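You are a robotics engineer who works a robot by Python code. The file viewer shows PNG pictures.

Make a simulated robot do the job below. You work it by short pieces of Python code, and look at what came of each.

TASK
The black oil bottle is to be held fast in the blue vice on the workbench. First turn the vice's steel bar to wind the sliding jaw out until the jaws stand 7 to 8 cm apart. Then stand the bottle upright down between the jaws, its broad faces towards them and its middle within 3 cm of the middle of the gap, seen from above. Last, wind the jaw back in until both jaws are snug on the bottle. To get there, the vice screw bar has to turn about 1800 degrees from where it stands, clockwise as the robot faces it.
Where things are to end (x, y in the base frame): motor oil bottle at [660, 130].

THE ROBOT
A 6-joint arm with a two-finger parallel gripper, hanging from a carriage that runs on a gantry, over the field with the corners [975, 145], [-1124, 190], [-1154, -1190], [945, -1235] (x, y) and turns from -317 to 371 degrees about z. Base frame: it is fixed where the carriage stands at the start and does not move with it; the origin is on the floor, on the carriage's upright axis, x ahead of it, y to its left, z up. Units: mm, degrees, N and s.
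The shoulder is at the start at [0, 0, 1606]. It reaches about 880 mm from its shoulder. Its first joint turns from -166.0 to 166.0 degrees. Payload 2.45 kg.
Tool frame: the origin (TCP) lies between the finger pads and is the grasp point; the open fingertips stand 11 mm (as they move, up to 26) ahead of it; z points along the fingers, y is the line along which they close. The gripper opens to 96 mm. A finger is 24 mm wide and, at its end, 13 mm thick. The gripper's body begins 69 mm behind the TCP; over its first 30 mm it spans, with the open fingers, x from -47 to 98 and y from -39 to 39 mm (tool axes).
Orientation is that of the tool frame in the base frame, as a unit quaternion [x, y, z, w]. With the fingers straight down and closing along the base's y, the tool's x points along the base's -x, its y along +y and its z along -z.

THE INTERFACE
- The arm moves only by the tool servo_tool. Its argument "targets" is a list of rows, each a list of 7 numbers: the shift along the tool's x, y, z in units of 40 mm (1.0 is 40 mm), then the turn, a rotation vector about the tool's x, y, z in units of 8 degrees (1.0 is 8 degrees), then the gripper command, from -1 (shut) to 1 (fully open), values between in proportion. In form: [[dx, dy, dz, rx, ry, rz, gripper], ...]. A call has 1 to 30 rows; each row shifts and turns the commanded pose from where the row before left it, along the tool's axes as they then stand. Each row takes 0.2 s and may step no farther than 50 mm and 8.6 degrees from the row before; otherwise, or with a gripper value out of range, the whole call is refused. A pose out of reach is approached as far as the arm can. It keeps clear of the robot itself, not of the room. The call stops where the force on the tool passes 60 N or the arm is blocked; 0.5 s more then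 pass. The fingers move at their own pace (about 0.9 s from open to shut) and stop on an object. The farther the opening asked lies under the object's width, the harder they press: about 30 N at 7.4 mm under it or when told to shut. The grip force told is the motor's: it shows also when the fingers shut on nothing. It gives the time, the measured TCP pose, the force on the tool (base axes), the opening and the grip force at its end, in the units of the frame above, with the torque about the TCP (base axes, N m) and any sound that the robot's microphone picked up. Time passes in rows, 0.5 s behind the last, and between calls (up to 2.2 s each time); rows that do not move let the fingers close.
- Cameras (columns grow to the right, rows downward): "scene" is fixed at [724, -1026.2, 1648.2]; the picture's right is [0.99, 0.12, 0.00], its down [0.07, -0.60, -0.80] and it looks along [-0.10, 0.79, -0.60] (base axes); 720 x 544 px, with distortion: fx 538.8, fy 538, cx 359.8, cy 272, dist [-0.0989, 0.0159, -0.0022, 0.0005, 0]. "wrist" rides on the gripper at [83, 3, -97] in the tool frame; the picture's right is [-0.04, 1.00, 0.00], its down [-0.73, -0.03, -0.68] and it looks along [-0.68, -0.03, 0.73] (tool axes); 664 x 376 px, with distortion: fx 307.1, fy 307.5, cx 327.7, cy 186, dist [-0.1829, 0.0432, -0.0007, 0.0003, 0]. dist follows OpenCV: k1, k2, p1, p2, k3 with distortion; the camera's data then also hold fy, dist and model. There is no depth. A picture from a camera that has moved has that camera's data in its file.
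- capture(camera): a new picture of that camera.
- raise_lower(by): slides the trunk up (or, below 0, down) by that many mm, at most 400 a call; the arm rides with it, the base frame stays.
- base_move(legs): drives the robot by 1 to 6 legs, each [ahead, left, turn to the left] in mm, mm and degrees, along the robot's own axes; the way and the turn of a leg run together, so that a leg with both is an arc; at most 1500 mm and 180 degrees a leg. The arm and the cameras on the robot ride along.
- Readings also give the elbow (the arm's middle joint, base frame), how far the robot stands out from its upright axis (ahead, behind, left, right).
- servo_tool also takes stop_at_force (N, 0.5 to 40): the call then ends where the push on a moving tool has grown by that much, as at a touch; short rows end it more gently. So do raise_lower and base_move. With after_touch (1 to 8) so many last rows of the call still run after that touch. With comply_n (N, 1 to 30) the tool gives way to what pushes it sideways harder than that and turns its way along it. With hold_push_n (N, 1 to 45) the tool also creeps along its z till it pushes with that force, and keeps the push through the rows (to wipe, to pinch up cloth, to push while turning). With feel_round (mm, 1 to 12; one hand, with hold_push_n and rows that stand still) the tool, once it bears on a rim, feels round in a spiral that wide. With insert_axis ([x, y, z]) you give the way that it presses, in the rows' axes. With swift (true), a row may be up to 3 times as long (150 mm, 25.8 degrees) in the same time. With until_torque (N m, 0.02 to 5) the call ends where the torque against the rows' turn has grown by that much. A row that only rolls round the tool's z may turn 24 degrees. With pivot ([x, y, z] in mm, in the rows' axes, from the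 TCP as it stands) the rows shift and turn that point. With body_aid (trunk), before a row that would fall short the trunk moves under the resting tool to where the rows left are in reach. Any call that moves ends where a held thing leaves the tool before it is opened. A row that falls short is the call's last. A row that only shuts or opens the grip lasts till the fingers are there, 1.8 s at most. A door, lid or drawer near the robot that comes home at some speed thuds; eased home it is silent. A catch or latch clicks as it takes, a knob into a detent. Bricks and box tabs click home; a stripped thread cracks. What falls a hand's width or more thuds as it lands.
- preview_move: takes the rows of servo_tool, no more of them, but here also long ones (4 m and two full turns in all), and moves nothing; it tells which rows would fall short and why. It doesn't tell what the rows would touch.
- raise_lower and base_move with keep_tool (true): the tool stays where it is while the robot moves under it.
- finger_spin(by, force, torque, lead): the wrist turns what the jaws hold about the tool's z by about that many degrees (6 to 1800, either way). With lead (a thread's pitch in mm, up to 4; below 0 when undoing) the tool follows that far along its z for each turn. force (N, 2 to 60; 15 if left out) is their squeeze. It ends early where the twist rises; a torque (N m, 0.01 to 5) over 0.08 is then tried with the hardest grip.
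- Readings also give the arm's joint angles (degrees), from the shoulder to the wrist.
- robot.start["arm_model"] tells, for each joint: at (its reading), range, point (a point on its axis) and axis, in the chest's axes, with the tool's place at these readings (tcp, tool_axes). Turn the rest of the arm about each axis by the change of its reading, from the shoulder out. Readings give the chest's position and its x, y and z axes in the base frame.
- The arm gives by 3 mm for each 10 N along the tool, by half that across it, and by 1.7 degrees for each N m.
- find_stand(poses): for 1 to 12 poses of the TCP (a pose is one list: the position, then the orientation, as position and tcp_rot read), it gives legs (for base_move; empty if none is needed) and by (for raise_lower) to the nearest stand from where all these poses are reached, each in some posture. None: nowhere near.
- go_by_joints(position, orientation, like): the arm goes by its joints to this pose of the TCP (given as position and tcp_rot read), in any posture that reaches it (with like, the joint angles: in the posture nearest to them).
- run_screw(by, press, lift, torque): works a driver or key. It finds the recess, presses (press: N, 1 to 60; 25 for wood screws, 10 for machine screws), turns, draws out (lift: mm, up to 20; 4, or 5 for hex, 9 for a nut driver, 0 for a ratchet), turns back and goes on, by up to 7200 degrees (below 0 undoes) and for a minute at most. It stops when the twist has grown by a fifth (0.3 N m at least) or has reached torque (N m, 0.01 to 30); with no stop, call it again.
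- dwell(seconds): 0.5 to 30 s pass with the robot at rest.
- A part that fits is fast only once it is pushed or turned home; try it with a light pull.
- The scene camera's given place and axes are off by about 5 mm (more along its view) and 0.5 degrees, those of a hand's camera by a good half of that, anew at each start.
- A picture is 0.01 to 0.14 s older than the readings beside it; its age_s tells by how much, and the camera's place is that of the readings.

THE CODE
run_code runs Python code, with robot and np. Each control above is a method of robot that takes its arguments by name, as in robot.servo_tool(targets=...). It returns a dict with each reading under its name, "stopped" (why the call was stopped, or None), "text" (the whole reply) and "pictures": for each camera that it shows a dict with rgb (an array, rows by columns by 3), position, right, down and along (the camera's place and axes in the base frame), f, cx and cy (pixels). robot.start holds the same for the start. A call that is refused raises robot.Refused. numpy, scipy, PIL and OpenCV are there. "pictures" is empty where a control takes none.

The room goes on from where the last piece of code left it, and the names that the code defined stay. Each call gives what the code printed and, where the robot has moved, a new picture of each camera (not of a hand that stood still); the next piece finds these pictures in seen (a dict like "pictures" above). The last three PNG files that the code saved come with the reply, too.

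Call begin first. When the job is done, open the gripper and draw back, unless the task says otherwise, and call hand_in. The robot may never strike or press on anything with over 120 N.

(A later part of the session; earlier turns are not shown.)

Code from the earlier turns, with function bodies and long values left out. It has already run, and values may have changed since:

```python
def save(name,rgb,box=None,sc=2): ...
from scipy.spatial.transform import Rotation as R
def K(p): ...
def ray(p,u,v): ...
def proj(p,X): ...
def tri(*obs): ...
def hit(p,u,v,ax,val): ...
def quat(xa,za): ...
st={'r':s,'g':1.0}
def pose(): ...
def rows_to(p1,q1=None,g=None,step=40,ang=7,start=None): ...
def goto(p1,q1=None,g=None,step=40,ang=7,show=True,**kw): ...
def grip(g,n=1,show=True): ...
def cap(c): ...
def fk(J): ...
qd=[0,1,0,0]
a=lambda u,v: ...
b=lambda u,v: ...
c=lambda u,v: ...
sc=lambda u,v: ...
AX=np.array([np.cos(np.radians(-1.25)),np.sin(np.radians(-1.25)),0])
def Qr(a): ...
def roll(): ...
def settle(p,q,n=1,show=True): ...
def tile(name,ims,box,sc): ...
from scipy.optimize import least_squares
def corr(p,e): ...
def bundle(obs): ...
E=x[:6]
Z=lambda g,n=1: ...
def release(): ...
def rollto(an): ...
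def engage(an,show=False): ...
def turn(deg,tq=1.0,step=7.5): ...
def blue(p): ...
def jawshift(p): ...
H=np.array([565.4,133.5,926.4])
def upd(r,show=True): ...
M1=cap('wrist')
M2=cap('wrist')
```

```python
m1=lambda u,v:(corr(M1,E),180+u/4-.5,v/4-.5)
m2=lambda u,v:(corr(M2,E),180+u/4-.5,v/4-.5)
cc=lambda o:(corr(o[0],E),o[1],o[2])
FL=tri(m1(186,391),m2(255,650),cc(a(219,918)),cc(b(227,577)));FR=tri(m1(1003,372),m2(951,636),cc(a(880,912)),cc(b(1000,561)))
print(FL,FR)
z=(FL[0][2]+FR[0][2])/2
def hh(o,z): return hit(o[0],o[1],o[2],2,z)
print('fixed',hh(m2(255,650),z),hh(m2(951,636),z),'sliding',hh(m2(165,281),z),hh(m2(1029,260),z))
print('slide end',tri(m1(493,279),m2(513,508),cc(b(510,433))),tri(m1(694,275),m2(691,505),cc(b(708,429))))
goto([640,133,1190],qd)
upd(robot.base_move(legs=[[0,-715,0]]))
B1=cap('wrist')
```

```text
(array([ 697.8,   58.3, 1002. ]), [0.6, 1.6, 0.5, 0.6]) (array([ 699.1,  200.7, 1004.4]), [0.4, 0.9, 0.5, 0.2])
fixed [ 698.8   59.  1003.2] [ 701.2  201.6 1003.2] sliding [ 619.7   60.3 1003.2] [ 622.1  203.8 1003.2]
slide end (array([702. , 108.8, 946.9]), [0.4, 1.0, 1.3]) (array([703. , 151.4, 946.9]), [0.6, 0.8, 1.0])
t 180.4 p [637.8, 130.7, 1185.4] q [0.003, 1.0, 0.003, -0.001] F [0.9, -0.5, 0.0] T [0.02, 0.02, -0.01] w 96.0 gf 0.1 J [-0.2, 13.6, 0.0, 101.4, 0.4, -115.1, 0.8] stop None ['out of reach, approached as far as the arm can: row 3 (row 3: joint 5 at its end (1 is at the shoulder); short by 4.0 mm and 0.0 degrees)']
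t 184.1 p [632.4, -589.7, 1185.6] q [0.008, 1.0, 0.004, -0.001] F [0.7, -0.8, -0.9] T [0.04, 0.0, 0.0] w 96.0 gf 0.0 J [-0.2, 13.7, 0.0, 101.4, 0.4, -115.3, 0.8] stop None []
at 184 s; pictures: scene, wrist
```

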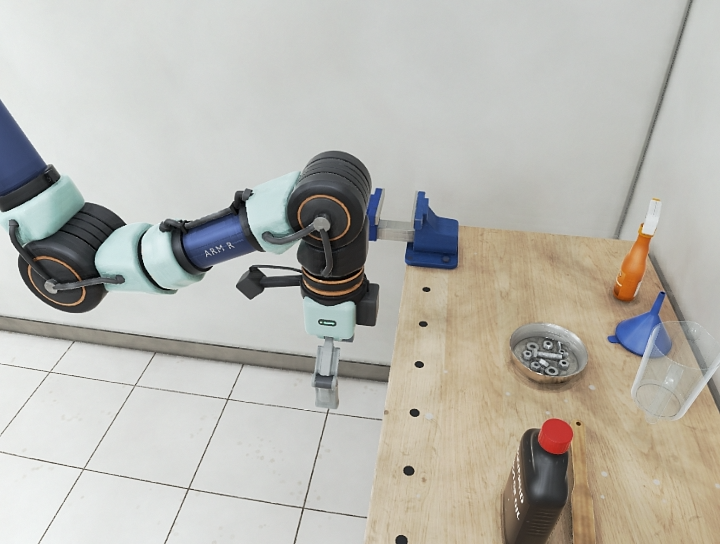

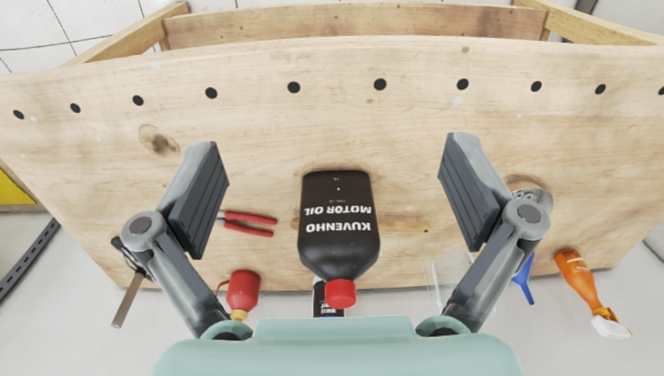

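```python
goto([720,-590,1200],qd); 
upd(robot.base_move(legs=[[80,0,0]])); grip(1.0,2,show=False); B2=cap('wrist')
upd(robot.base_move(legs=[[150,0,0]])); grip(1.0,2,show=False); B3=cap('wrist')
save('a.png',B1['rgb'],(260,150,420,330),5)
save('b.png',B2['rgb'],(230,50,450,300),4)
save('c.png',B3['rgb'],(230,0,450,250),4)
```

```text
t 185.2 p [718.6, -589.2, 1200.2] q [0.001, 1.0, -0.001, -0.001] F [-0.5, 0.6, -0.6] T [0.0, -0.04, 0.05] w 96.0 gf 0.1 J [-0.3, 27.9, 0.0, 82.4, -0.1, -110.4, -0.2] stop None []
t 186.4 p [800.5, -590.1, 1201.1] q [0.0, 1.0, 0.0, 0.0] F [-0.1, -0.1, 0.5] T [0.0, 0.0, 0.02] w 96.0 gf 0.0 J [-0.3, 27.7, 0.0, 82.7, -0.1, -110.3, -0.2] stop None []
t 188.5 p [946.1, -591.6, 1201.4] q [0.001, 1.0, 0.0, 0.0] F [1.0, -0.3, 0.2] T [0.04, 0.01, 0.02] w 96.0 gf 0.2 J [-0.3, 27.7, 0.0, 82.7, -0.1, -110.3, -0.2] stop None []
at 189 s; pictures: scene, wrist, a.png, b.png, c.png
```

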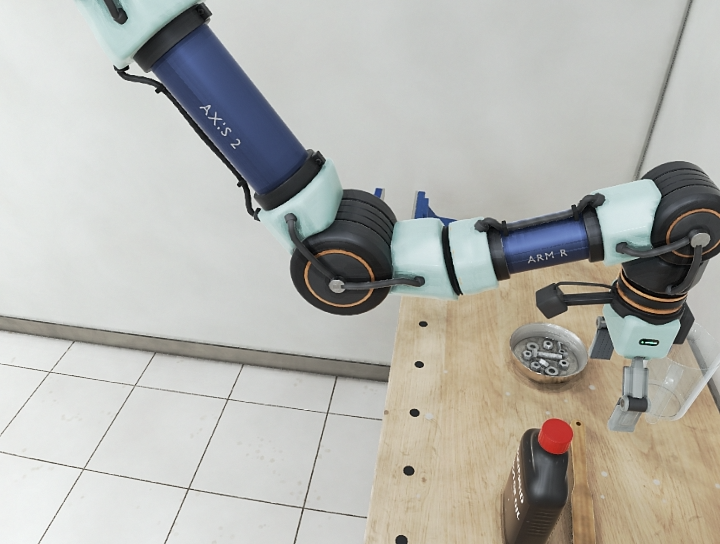

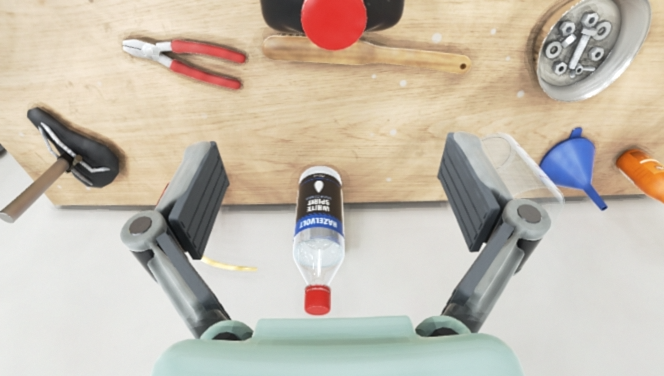

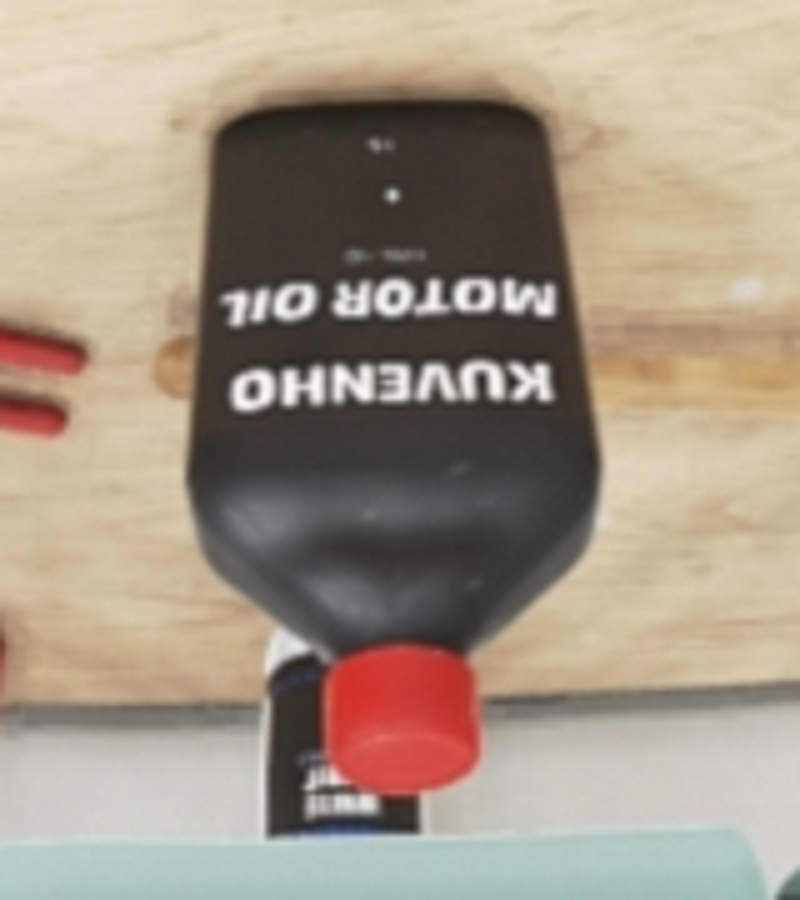

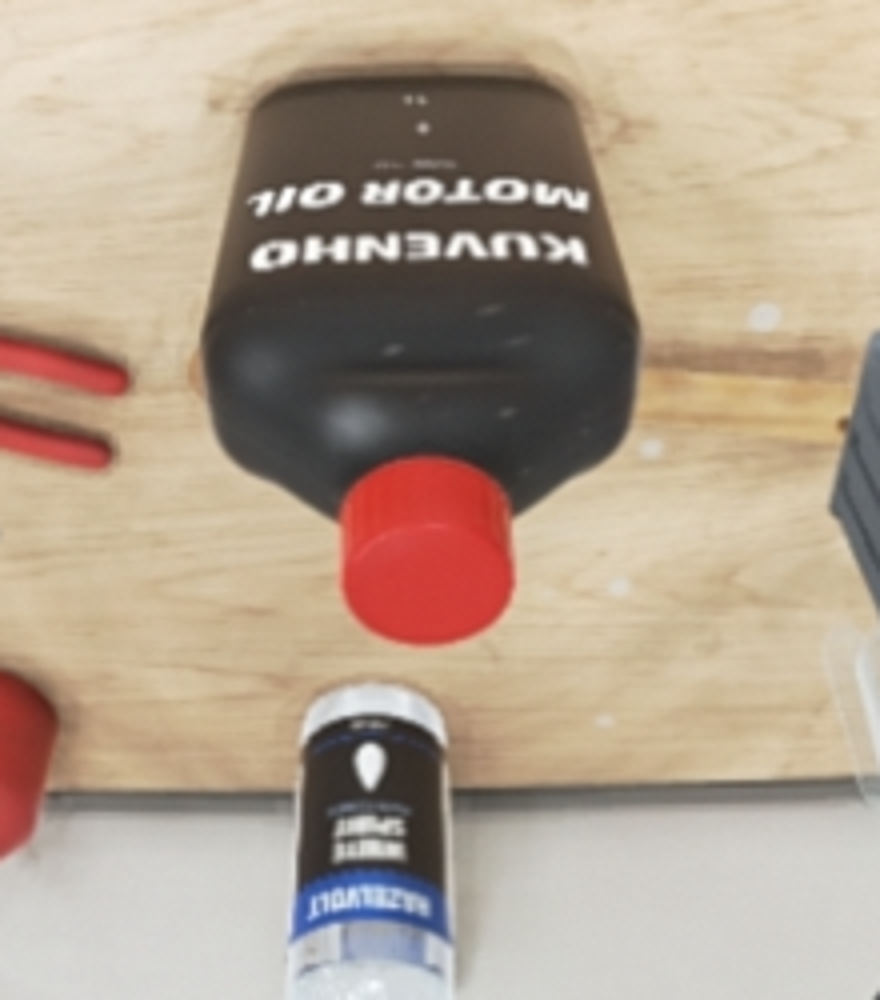

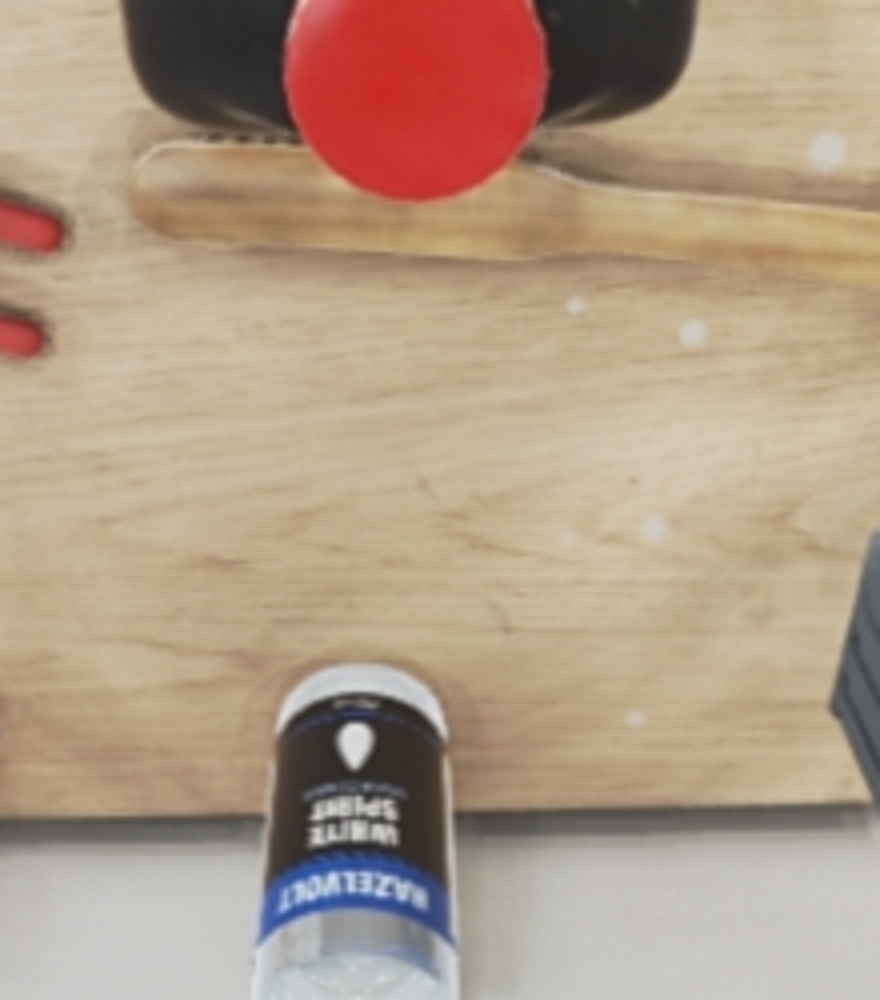

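```python
b1=lambda u,v:(corr(B1,E),260+u/5-.5,150+v/5-.5)
b2=lambda u,v:(corr(B2,E),230+u/4-.5,50+v/4-.5)
b3=lambda u,v:(corr(B3,E),230+u/4-.5,v/4-.5)
CT=tri(b1(406,763),b2(429,583),b3(416,75));print('cap top',CT)
z=CT[0][2]
print('cap dia',hh(b2(343,583),z),hh(b2(516,583),z),hh(b3(284,75),z),hh(b3(548,75),z),hh(b3(416,201),z),hh(b2(429,645),z),hh(b2(429,522),z))
print('dot',tri(b1(392,195),b2(423,128)),'O',tri(b1(250,393),b2(270,255)),'K',tri(b1(548,383),b2(582,251)),'L',tri(b1(235,323),b2(258,215)),'M',tri(b1(553,313),b2(586,209)))
print('spot',tri(b1(746,289),b2(764,317),b3(826,152)))
print('base edge',hh(b1(290,104),870),hh(b1(480,102),870),hh(b2(330,78),870),hh(b2(500,76),870))
print('sides',hit(*b2(203,335),0,920),hit(*b2(640,335),0,920),hit(*b1(188,470),0,920),hit(*b1(601,465),0,920))
for z in (1020,1035,1050): print('back',hh(b3(230,125),z),hh(b3(580,123),z))
```

```text
cap top (array([ 908.4, -589.2, 1106.2]), [0.9, 1.6, 0.8])
cap dia [ 906.1 -609.1 1106.2] [ 908.  -571.6 1106.2] [ 907.8 -607.7 1106.2] [ 909.5 -569.3 1106.2] [ 927.8 -589.2 1106.2] [ 927.  -591.  1106.2] [ 889.2 -590.  1106.2]
dot (array([ 881.7, -586.4,  929.9]), [1.0, 1.0]) O (array([ 880.2, -628.4, 1008.8]), [1.0, 1.0]) K (array([ 884. , -545.6, 1006.9]), [1.2, 1.2]) L (array([ 883.7, -634.3,  979.2]), [1.2, 1.2]) M (array([ 886.7, -540.9,  978.4]), [1.1, 1.1])
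spot (array([ 988.8, -450.9,  879.8]), [0.8, 1.5, 0.7])
base edge [ 892.4 -619.2  870. ] [ 896.  -553.1  870. ] [ 887.5 -619.6  870. ] [ 889.6 -559.   870. ]
sides [ 920.  -656.1  984.4] [ 920.  -526.4  993.8] [ 920.  -650.3 1004.5] [ 920.  -527.7 1009.8]
back [ 937.3 -628.4 1020. ] [ 940.3 -552.8 1020. ]
back [ 933.3 -626.3 1035. ] [ 936.2 -554.8 1035. ]
back [ 929.4 -624.2 1050. ] [ 932.1 -556.8 1050. ]
at 189 s; pictures: none, as the robot has not moved
```

```python
upd(robot.base_move(legs=[[-290,0,0],[0,718,0]]))
QV=R.from_quat(quat(-AX,[0,0,-1]))
goto([660,131,1090],QV,g=-1); settle([660,131,1060],QV)
T0=cap('wrist')
print(st['r']['robot x, y, heading'], proj(corr(T0,E),[[697.8,58.3,1003],[699.1,200.7,1003]]))
```

```text
t 194.5 p [665.9, 129.1, 1199.9] q [0.008, 1.0, -0.001, 0.0] F [-0.4, 0.7, 0.0] T [0.0, -0.01, 0.01] w 96.0 gf 0.0 J [-0.3, 27.7, 0.0, 82.7, -0.1, -110.3, -0.2] stop None []
t 195.6 p [660.8, 133.8, 1090.0] q [0.012, 1.0, 0.0, -0.002] F [0.4, -0.6, -0.7] T [0.02, 0.03, 0.01] w 0.0 gf 12.8 J [-0.6, 25.6, 0.0, 65.1, 0.0, -90.9, 0.6] stop None []
t 196.2 p [660.7, 128.8, 1059.4] q [0.011, 1.0, 0.001, 0.002] F [0.2, 0.1, 0.7] T [0.0, 0.01, -0.01] w 0.0 gf 24.4 J [-0.3, 26.5, 0.0, 58.1, 0.1, -84.4, 0.2] stop None ['mean force: [1.09, 0.06, -1.61]']
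[170.8, 134.4, -1.3] [[222.26160631 163.86971257]
 [444.62739181 152.84009433]]
at 196 s; pictures: scene, wrist
```

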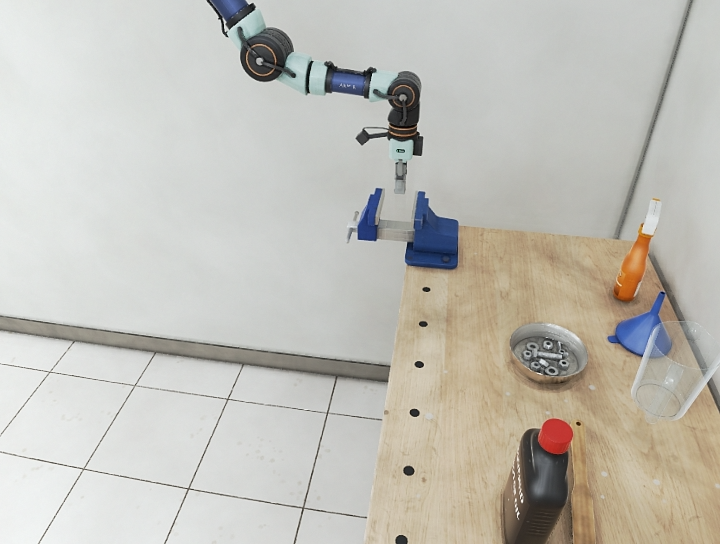

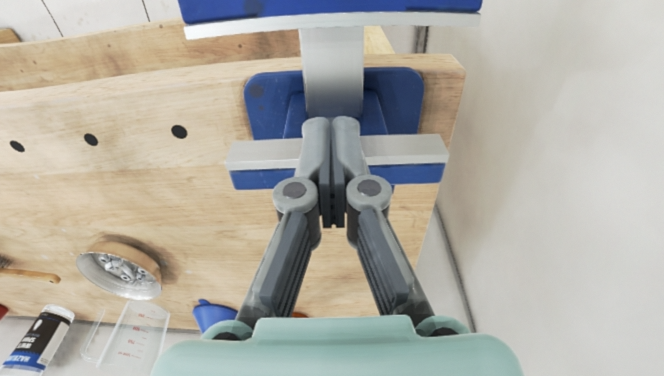

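```python
goto([660,131,1018],QV,step=10,stop_at_force=6)
def probe(sgn):
    r=upd(robot.servo_tool(targets=[[sgn*16/40,0,0,0,0,0,-1]],stop_at_force=4),False)
    r=upd(robot.servo_tool(targets=[[sgn*.7/40,0,0,0,0,0,-1]]*28,stop_at_force=3),False)
    r=upd(robot.dwell(seconds=0.6)); return np.array(r['position']),np.array(r['ft_force'])
p1,f1=probe(-1); T1=cap('wrist')
goto([660,131,1018],QV,step=10,show=False)
p2,f2=probe(1); T2=cap('wrist')
goto([660,131,1018],QV,step=10,show=False)
print('gap',(p1-p2)@AX+24)
goto([660,131,1070],QV)
tile('a.png',[T1['rgb'],T2['rgb']],(230,40,430,240),4)
```

```text
t 198.3 p [660.4, 130.8, 1018.7] q [0.011, 1.0, 0.0, 0.003] F [-0.5, 0.0, -0.1] T [0.0, -0.01, -0.01] w 0.0 gf 24.6 J [-0.5, 29.0, 0.0, 45.7, 0.0, -74.5, 0.4] stop None []
  >> stopped in row 16: the force on the tool changed by as much as was asked; the commanded pose now lies on the row's line, as far along as the tool got ["stopped in row 16: the force on the tool changed by as much as was asked; the commanded pose now lies on the row's line, as far along as the tool got"]
t 203.8 p [684.3, 129.2, 1019.3] q [0.011, 1.0, 0.0, 0.003] F [-0.2, 0.2, 0.7] T [0.0, -0.02, 0.0] w 0.0 gf 24.5 J [-0.4, 37.2, 0.0, 30.9, 0.1, -67.9, 0.3] stop None ['mean force: [-0.31, -0.12, 0.16]']
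  >> stopped in row 22: the force on the tool changed by as much as was asked; the commanded pose now lies on the row's line, as far along as the tool got ["stopped in row 22: the force on the tool changed by as much as was asked; the commanded pose now lies on the row's line, as far along as the tool got"]
t 211.4 p [631.2, 130.1, 1018.8] q [0.011, 1.0, 0.0, -0.002] F [0.5, -0.5, -0.2] T [0.01, -0.01, 0.0] w 0.0 gf 24.2 J [-0.5, 22.5, 0.0, 56.6, 0.0, -79.2, 0.4] stop None ['mean force: [0.72, 0.11, -0.44]']
gap 77.10699703447419
t 213.2 p [659.5, 129.0, 1068.2] q [0.011, 1.0, 0.001, 0.003] F [0.2, 0.0, -0.8] T [0.0, 0.01, 0.0] w 0.0 gf 24.3 J [-0.3, 25.5, 0.0, 61.3, 0.1, -86.4, 0.2] stop None []
at 213 s; pictures: scene, wrist, a.png
```

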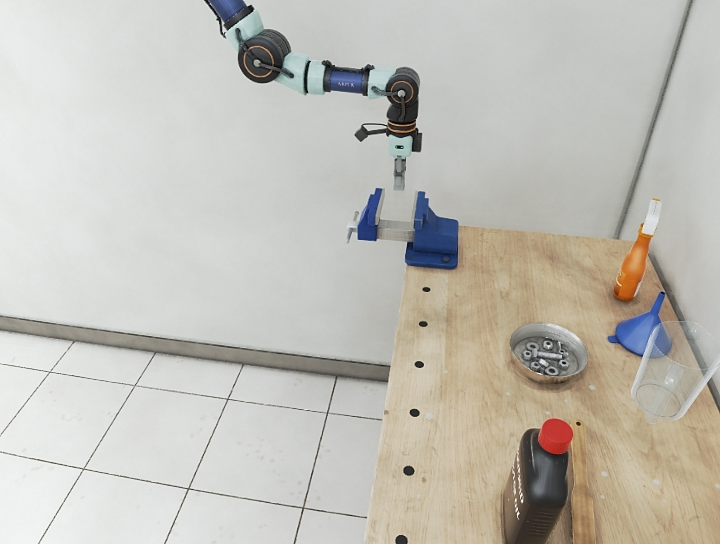

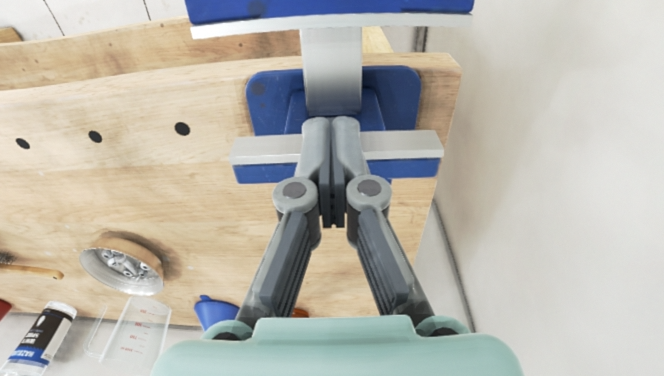

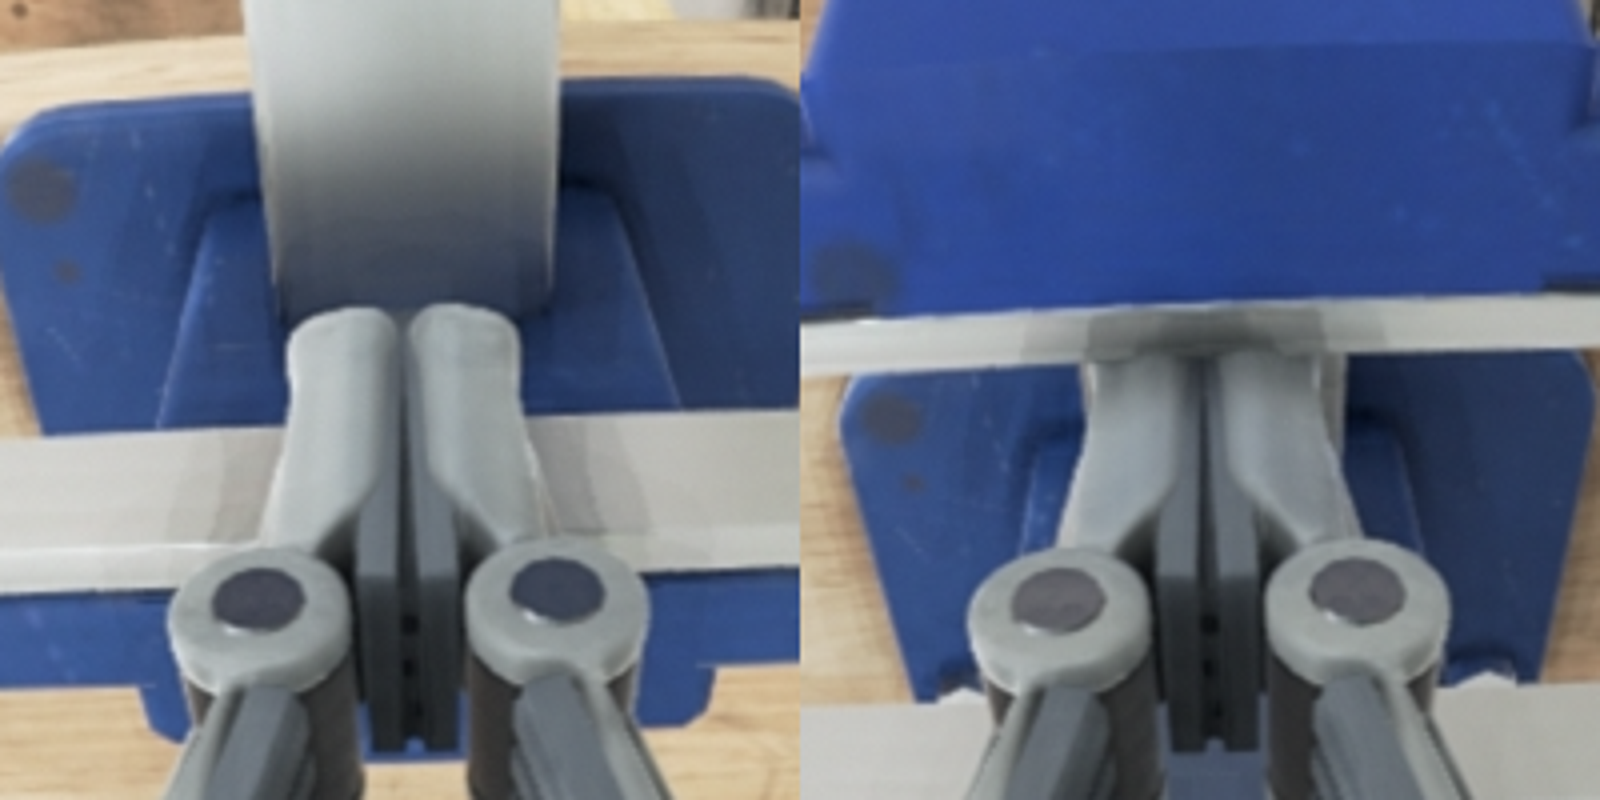

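```python
def ik2(rad,dz):
    f=least_squares(lambda j:(fk([0,j[0],0,j[1],0,-(j[0]+j[1]),0])[0]-[rad,0,dz])[[0,2]],[30,70])
    return f.x.round(1),round(-f.x.sum(),1),round(f.cost,2)
for rad in (530,550,570,590):
    print(rad,[ik2(rad,z-1646) for z in (1100,1170,1255)])
print(st['r']['chest position'])
```

```text
530 [(array([34. , 53.2]), np.float64(-87.2), np.float64(0.0)), (array([33.3, 67.6]), np.float64(-100.9), np.float64(0.0)), (array([36.3, 78.5]), np.float64(-114.8), np.float64(0.0))]
550 [(array([39.4, 43.4]), np.float64(-82.8), np.float64(0.0)), (array([37.4, 60.3]), np.float64(-97.7), np.float64(0.0)), (array([39.7, 72.1]), np.float64(-111.9), np.float64(0.0))]
570 [(array([47.2, 28.4]), np.float64(-75.6), np.float64(0.0)), (array([42.1, 51.7]), np.float64(-93.8), np.float64(0.0)), (array([43.5, 65. ]), np.float64(-108.5), np.float64(0.0))]
590 [(array([55.3, 12.7]), np.float64(-68.0), np.float64(64.17)), (array([47.9, 40.7]), np.float64(-88.6), np.float64(0.0)), (array([47.8, 56.8]), np.float64(-104.6), np.float64(0.0))]
[172.4, 138.3, 1646.9]
at 213 s; pictures: none, as the robot has not moved
```

```python
goto([727,128,1190],QV,g=1.0)
def base_to(x,y):
    bx,by,h=st['r']['robot x, y, heading']; d=R.from_euler('z',-h,degrees=True).apply([x-bx,y-by,0])
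    return upd(robot.base_move(legs=[[float(d[0]),float(d[1]),0]]))
base_to(170,-578); base_to(353,-578)
QB=R.from_quat(quat([-np.cos(np.radians(-2.3)),-np.sin(np.radians(-2.3)),0],[0,0,-1]))
settle([908.4,-589.2,1150],QB)
B4=cap('wrist'); print(proj(corr(B4,E),CT[0]), st['r']['robot x, y, heading'])
save('a.png',B4['rgb'],(220,0,450,230),4)
```

```text
t 214.4 p [730.0, 128.0, 1192.5] q [0.011, 1.0, 0.0, 0.002] F [0.0, 0.7, 0.4] T [0.03, 0.02, -0.05] w 95.8 gf 0.0 J [-0.4, 39.0, 0.0, 61.2, 0.0, -100.0, 0.3] stop None []
t 218.2 p [728.1, -590.9, 1190.7] q [0.011, 1.0, 0.0, 0.002] F [0.1, 0.1, -0.8] T [-0.03, -0.03, 0.01] w 95.8 gf 0.1 J [-0.4, 39.0, 0.0, 61.2, 0.0, -100.0, 0.3] stop None []
t 219.8 p [909.0, -586.3, 1190.9] q [0.011, 1.0, 0.0, 0.002] F [0.4, -0.6, 0.0] T [0.03, -0.03, 0.0] w 95.8 gf 0.1 J [-0.4, 39.0, 0.0, 61.2, 0.0, -100.0, 0.3] stop None []
t 220.8 p [910.1, -588.2, 1151.6] q [0.021, 1.0, 0.0, -0.002] F [-0.5, -1.1, -0.6] T [0.01, 0.0, -0.04] w 95.8 gf 0.1 J [-0.2, 39.3, 0.0, 53.0, 0.0, -92.4, 1.2] stop None ['mean force: [0.16, 0.08, -0.83]']
[[328.26258904 118.15855707]] [351.2, -575.0, -1.6]
at 221 s; pictures: scene, wrist, a.png
```

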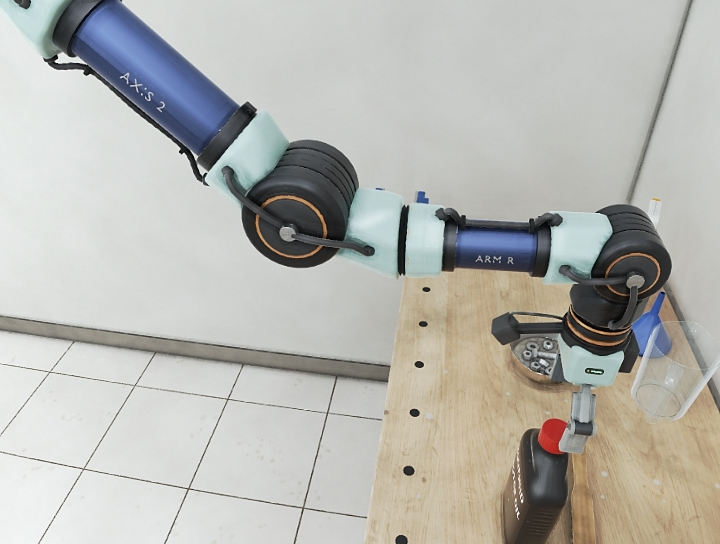

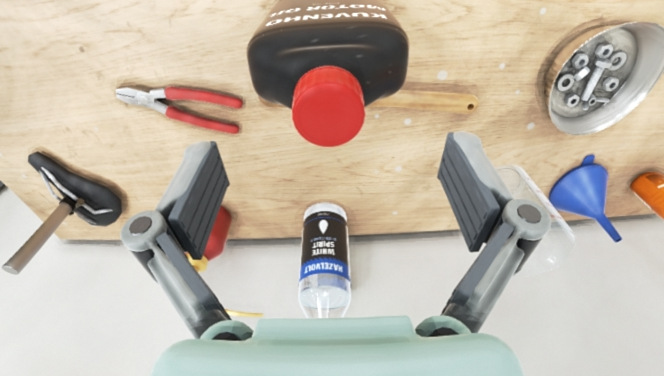

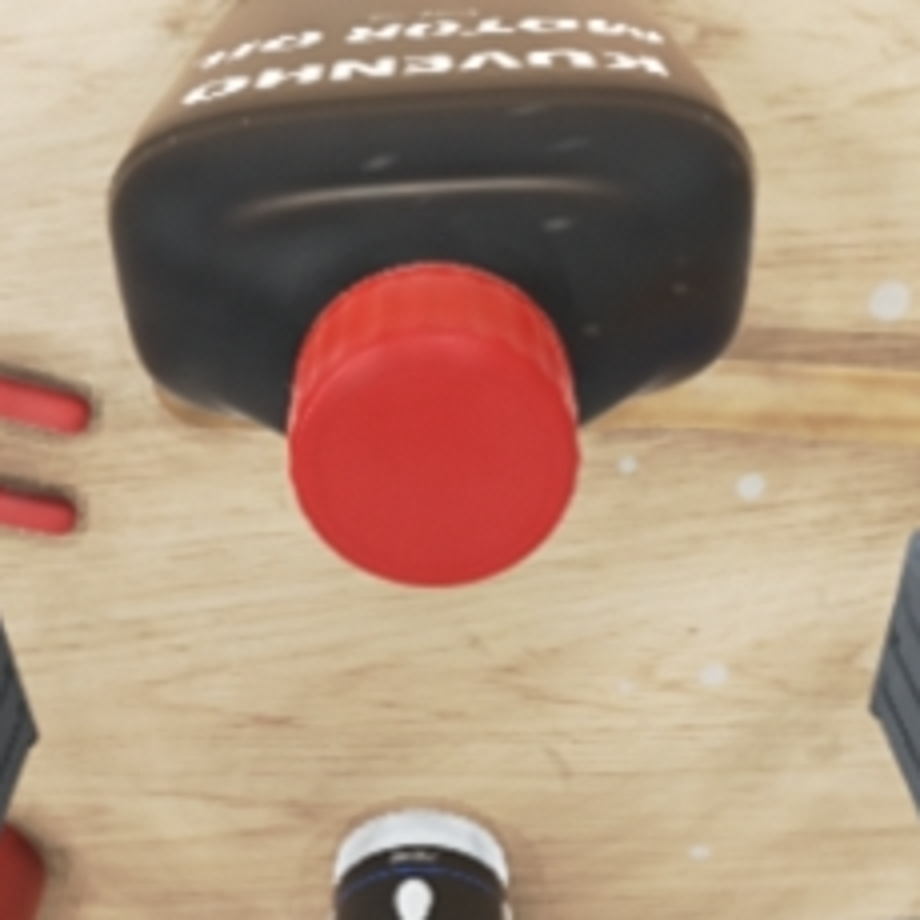

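```python
b4=lambda u,v:(corr(B4,E),220+u/4-.5,v/4-.5)
print(hh(b4(434,587),1106),hh(b4(434,333),1106),hit(*b4(434,263),0,888),tri(b4(434,460),b1(406,763),b2(429,583),b3(416,75)))
grip(0.35,2,show=False)
goto([906.8,-589,1105],QB,step=10,stop_at_force=6)
B5=cap('wrist'); save('a.png',B5['rgb'],(220,20,450,250),4)
```

```text
[ 926.3 -590.8 1106. ] [ 888.9 -587.7 1106. ] [ 888.  -587.5 1085.4] (array([ 907.6, -589.2, 1106.4]), [1.3, 1.0, 1.4, 1.4])
t 224.0 p [904.9, -590.0, 1103.4] q [0.021, 1.0, 0.0, -0.002] F [0.5, 0.7, 0.9] T [-0.01, -0.02, 0.01] w 64.9 gf 0.1 J [0.0, 40.4, 0.0, 41.9, 0.0, -82.4, 1.0] stop None []
at 224 s; pictures: scene, wrist, a.png
```

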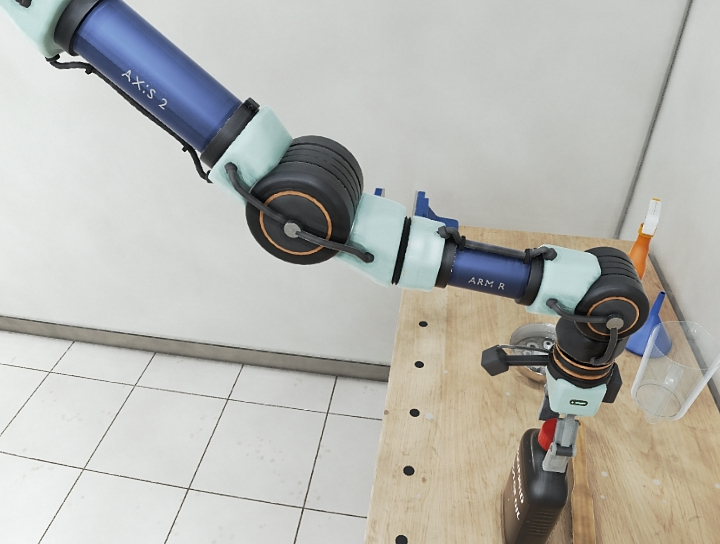

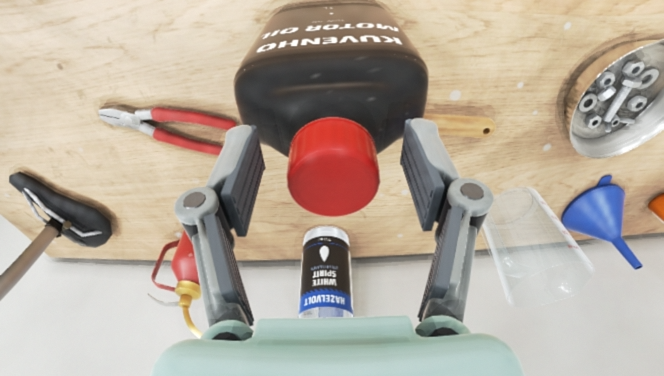

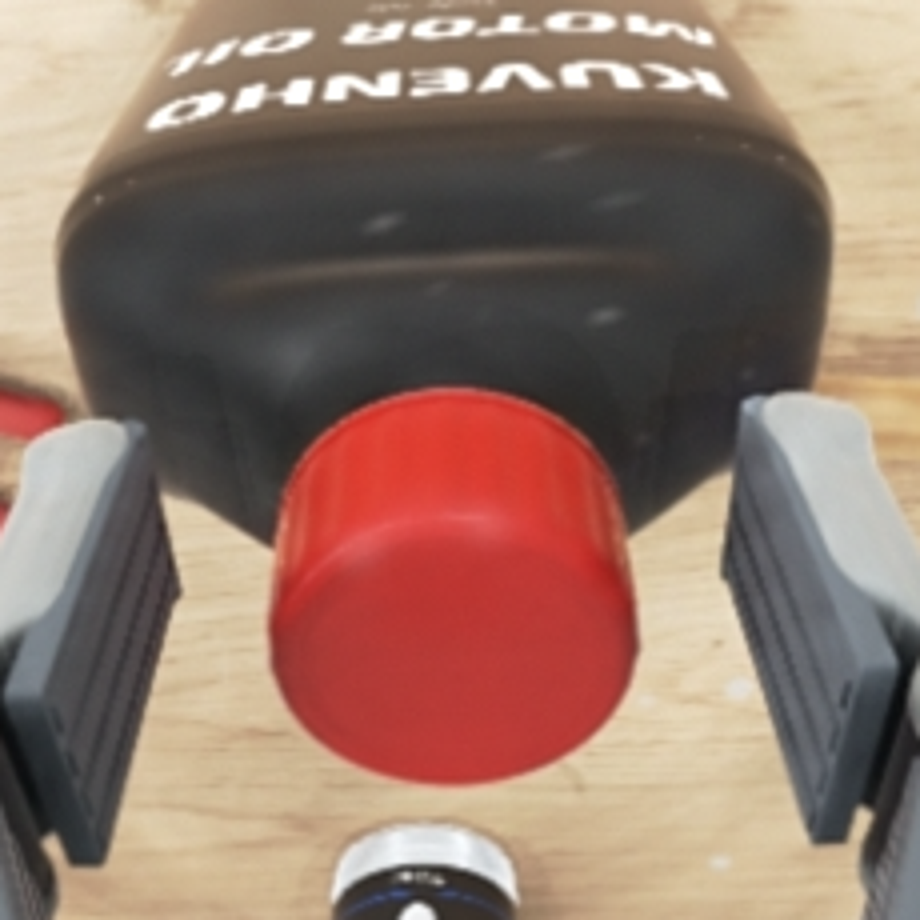

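```python
settle([907.2,-589.4,1108.3],QB)
r0=upd(robot.dwell(seconds=0.6))
grip(-0.05,2,show=False)
grip(-1,5); PG=pose(); B6=cap('wrist')
r=upd(robot.servo_tool(targets=[[0,0,-3/40,0,0,0,-1]]*6+Z(-1,4)))
B7=cap('wrist')
tile('a.png',[B6['rgb'],B7['rgb']],(220,0,450,250),3)
```

```text
t 224.7 p [908.9, -587.9, 1106.6] q [0.02, 1.0, 0.002, 0.003] F [-0.7, 0.6, 1.0] T [0.01, -0.01, -0.02] w 64.9 gf 0.2 J [-0.1, 40.4, 0.0, 42.7, 0.0, -82.7, 1.0] stop None ['mean force: [-0.05, 0.14, 0.03]']
t 225.3 p [908.8, -587.9, 1106.5] q [0.02, 1.0, 0.001, 0.003] F [-0.2, 0.5, 0.4] T [0.02, -0.06, -0.01] w 64.9 gf 0.2 J [0.0, 40.4, 0.0, 42.7, 0.0, -82.7, 1.0] stop None ['mean force: [-0.03, -0.15, 0.32]']
t 228.3 p [908.8, -588.0, 1106.6] q [0.019, 1.0, 0.003, 0.003] F [-0.3, -0.4, 0.0] T [0.09, -0.01, 0.0] w 39.6 gf 29.2 J [0.0, 40.4, 0.0, 42.7, 0.2, -82.7, 0.8] stop None ['mean force: [-0.09, -0.04, -0.02]']
t 230.4 p [906.8, -588.5, 1126.1] q [0.02, 1.0, 0.001, 0.003] F [1.1, 0.4, -8.5] T [0.05, 0.01, -0.01] w 39.6 gf 28.4 J [-0.1, 39.0, 0.0, 49.1, 0.0, -87.7, 1.0] stop None ['mean force: [-0.09, 0.11, -8.27]']
at 230 s; pictures: scene, wrist, a.png
```

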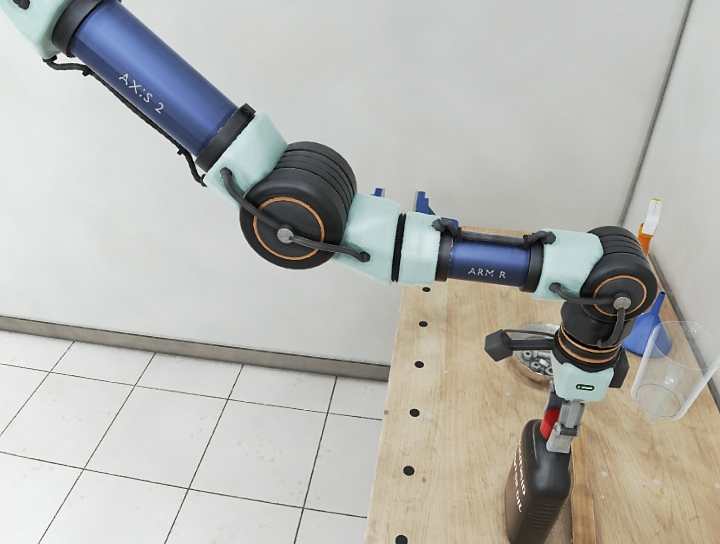

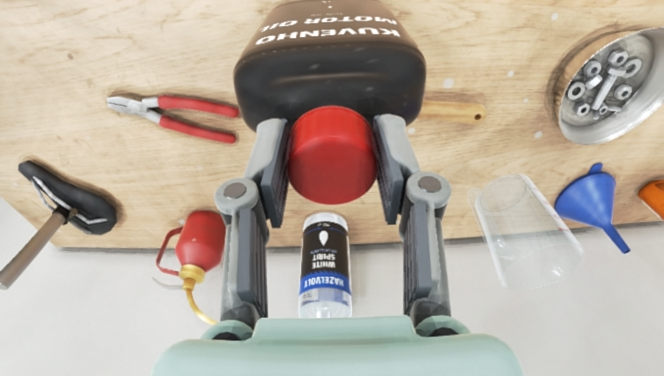

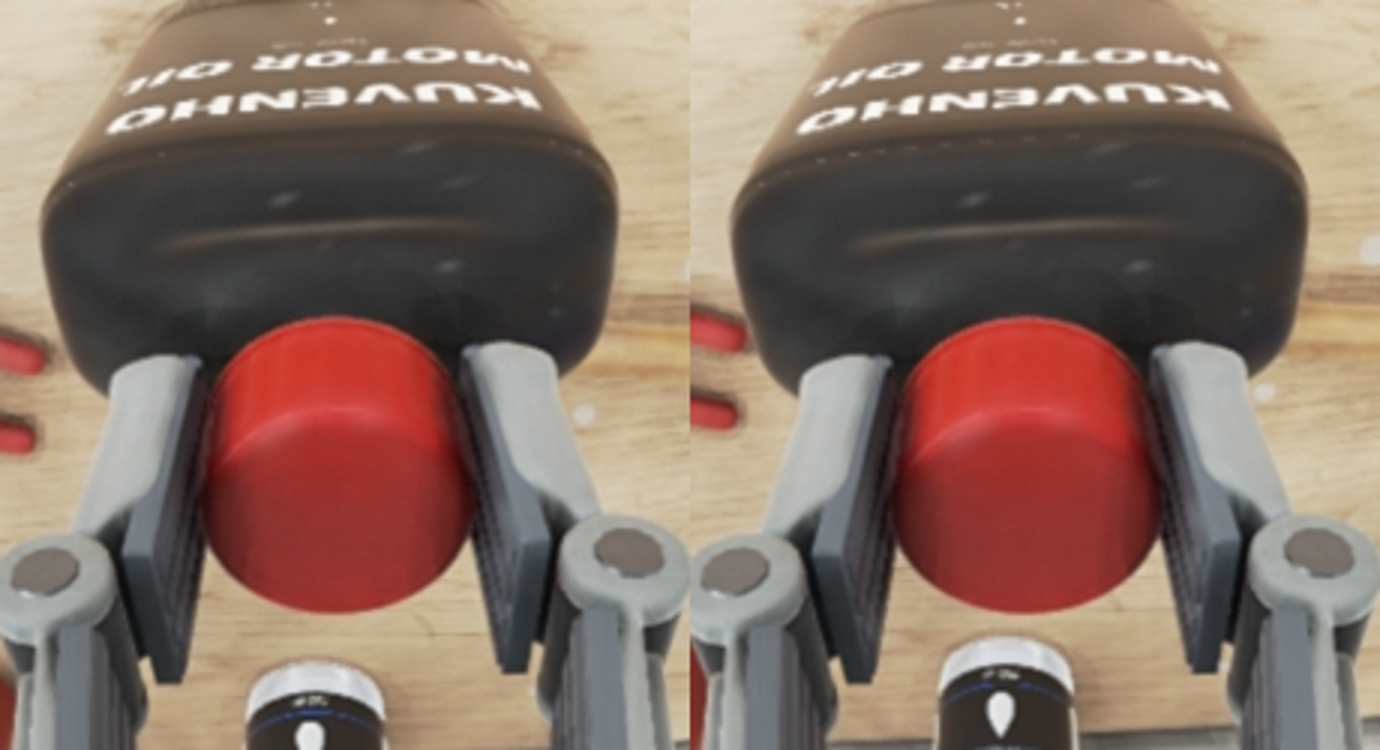

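```python
goto([907,-588.5,1262],QB,step=15)
base_to(140,-50)
r=upd(robot.dwell(seconds=1.0))
B8=cap('wrist'); SB=cap('scene')
save('a.png',SB['rgb'],(330,90,480,300),5)
```

```text
t 232.9 p [906.7, -587.9, 1260.5] q [0.02, 1.0, 0.001, -0.001] F [-0.3, -0.5, -8.1] T [-0.03, 0.0, 0.0] w 39.6 gf 29.0 J [-0.1, 40.9, 0.0, 71.0, 0.0, -112.0, 1.0] stop None []
t 251.1 p [697.9, -69.8, 1260.9] q [0.02, 1.0, 0.001, 0.0] F [0.2, 0.0, -8.0] T [0.0, 0.01, -0.01] w 39.6 gf 28.5 J [-0.1, 40.9, 0.0, 70.9, 0.0, -111.9, 1.0] stop None []
t 252.1 p [697.9, -69.7, 1260.9] q [0.02, 1.0, 0.001, 0.0] F [-0.2, -0.6, -9.4] T [0.02, -0.03, -0.01] w 39.6 gf 29.0 J [-0.1, 40.9, 0.0, 70.9, 0.0, -111.9, 1.0] stop None ['mean force: [0.15, 0.11, -8.48]']
at 252 s; pictures: scene, wrist, a.png
```

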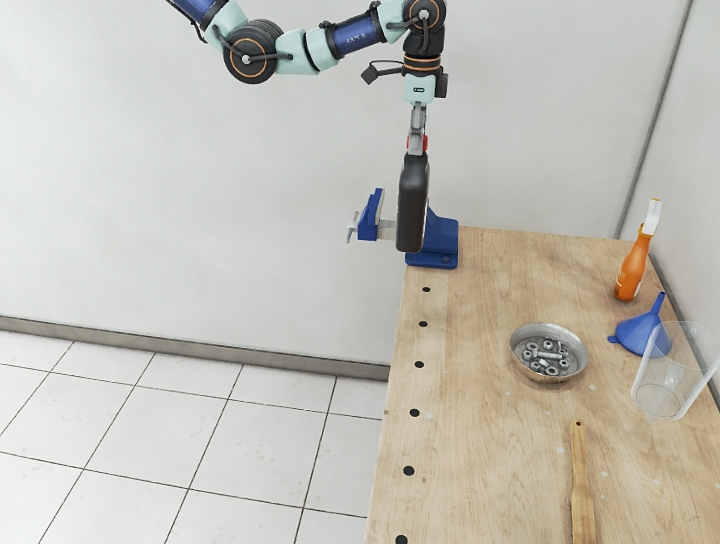

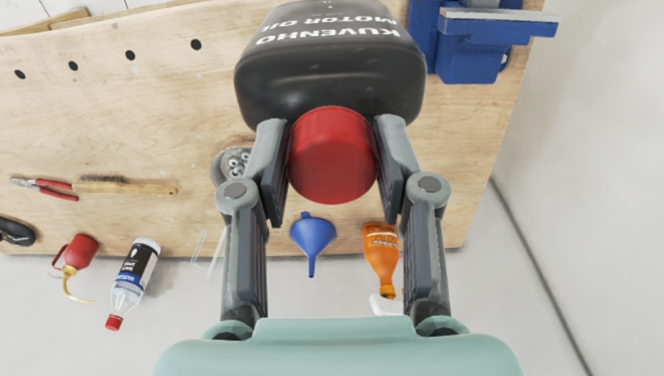

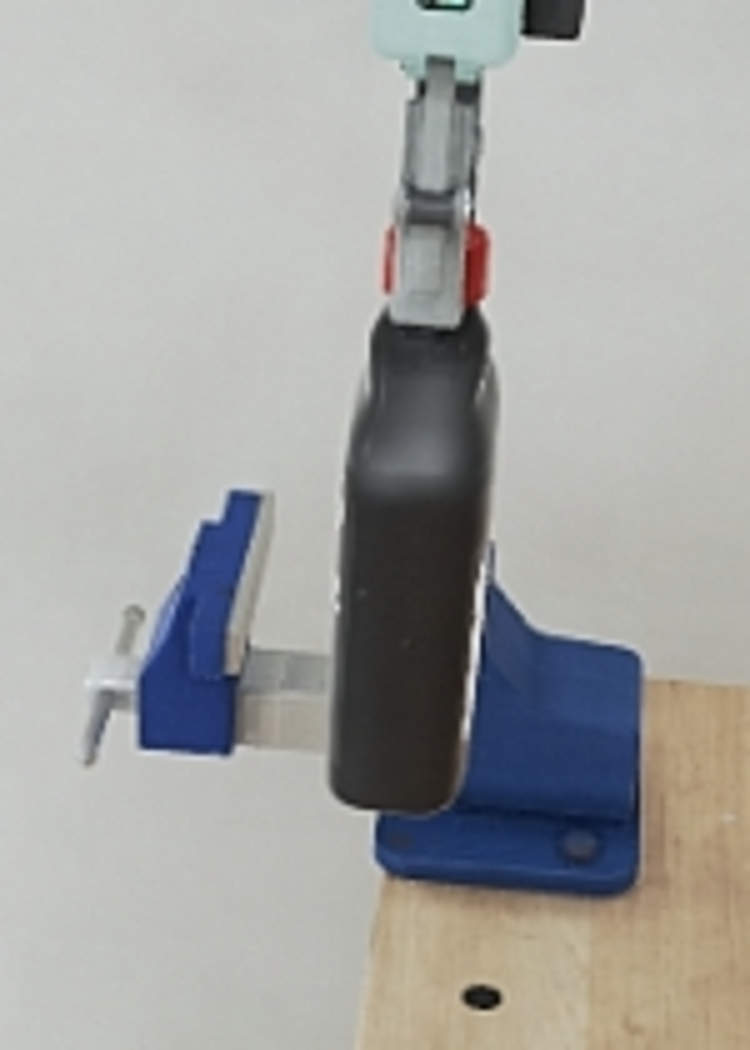

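```python
base_to(98,150)
settle([657.5,131,1250],QV)
r=upd(robot.dwell(seconds=1.0))
B9=cap('wrist'); SB=cap('scene')
save('a.png',SB['rgb'],(330,70,480,280),5)
save('b.png',B9['rgb'],(200,0,460,140),5)
```

```text
t 259.9 p [657.1, 136.8, 1260.5] q [0.023, 1.0, 0.0, 0.0] F [-0.3, -0.3, -7.8] T [-0.01, 0.0, 0.01] w 39.6 gf 28.3 J [-0.1, 40.9, 0.0, 70.9, 0.0, -111.9, 1.0] stop None []
t 261.2 p [658.2, 128.9, 1249.9] q [0.011, 1.0, 0.0, -0.001] F [0.1, 0.3, -7.9] T [0.02, 0.0, 0.0] w 39.6 gf 29.1 J [0.6, 40.6, 0.0, 69.4, 0.0, -110.0, -1.0] stop None ['mean force: [0.24, -0.15, -8.62]']
t 262.2 p [658.6, 129.9, 1249.6] q [0.011, 1.0, 0.0, -0.001] F [-0.3, 0.5, -9.0] T [0.02, -0.03, 0.0] w 39.6 gf 28.9 J [0.5, 40.7, 0.0, 69.2, 0.0, -109.9, -0.9] stop None ['mean force: [0.08, -0.04, -8.14]']
at 262 s; pictures: scene, wrist, a.png, b.png
```

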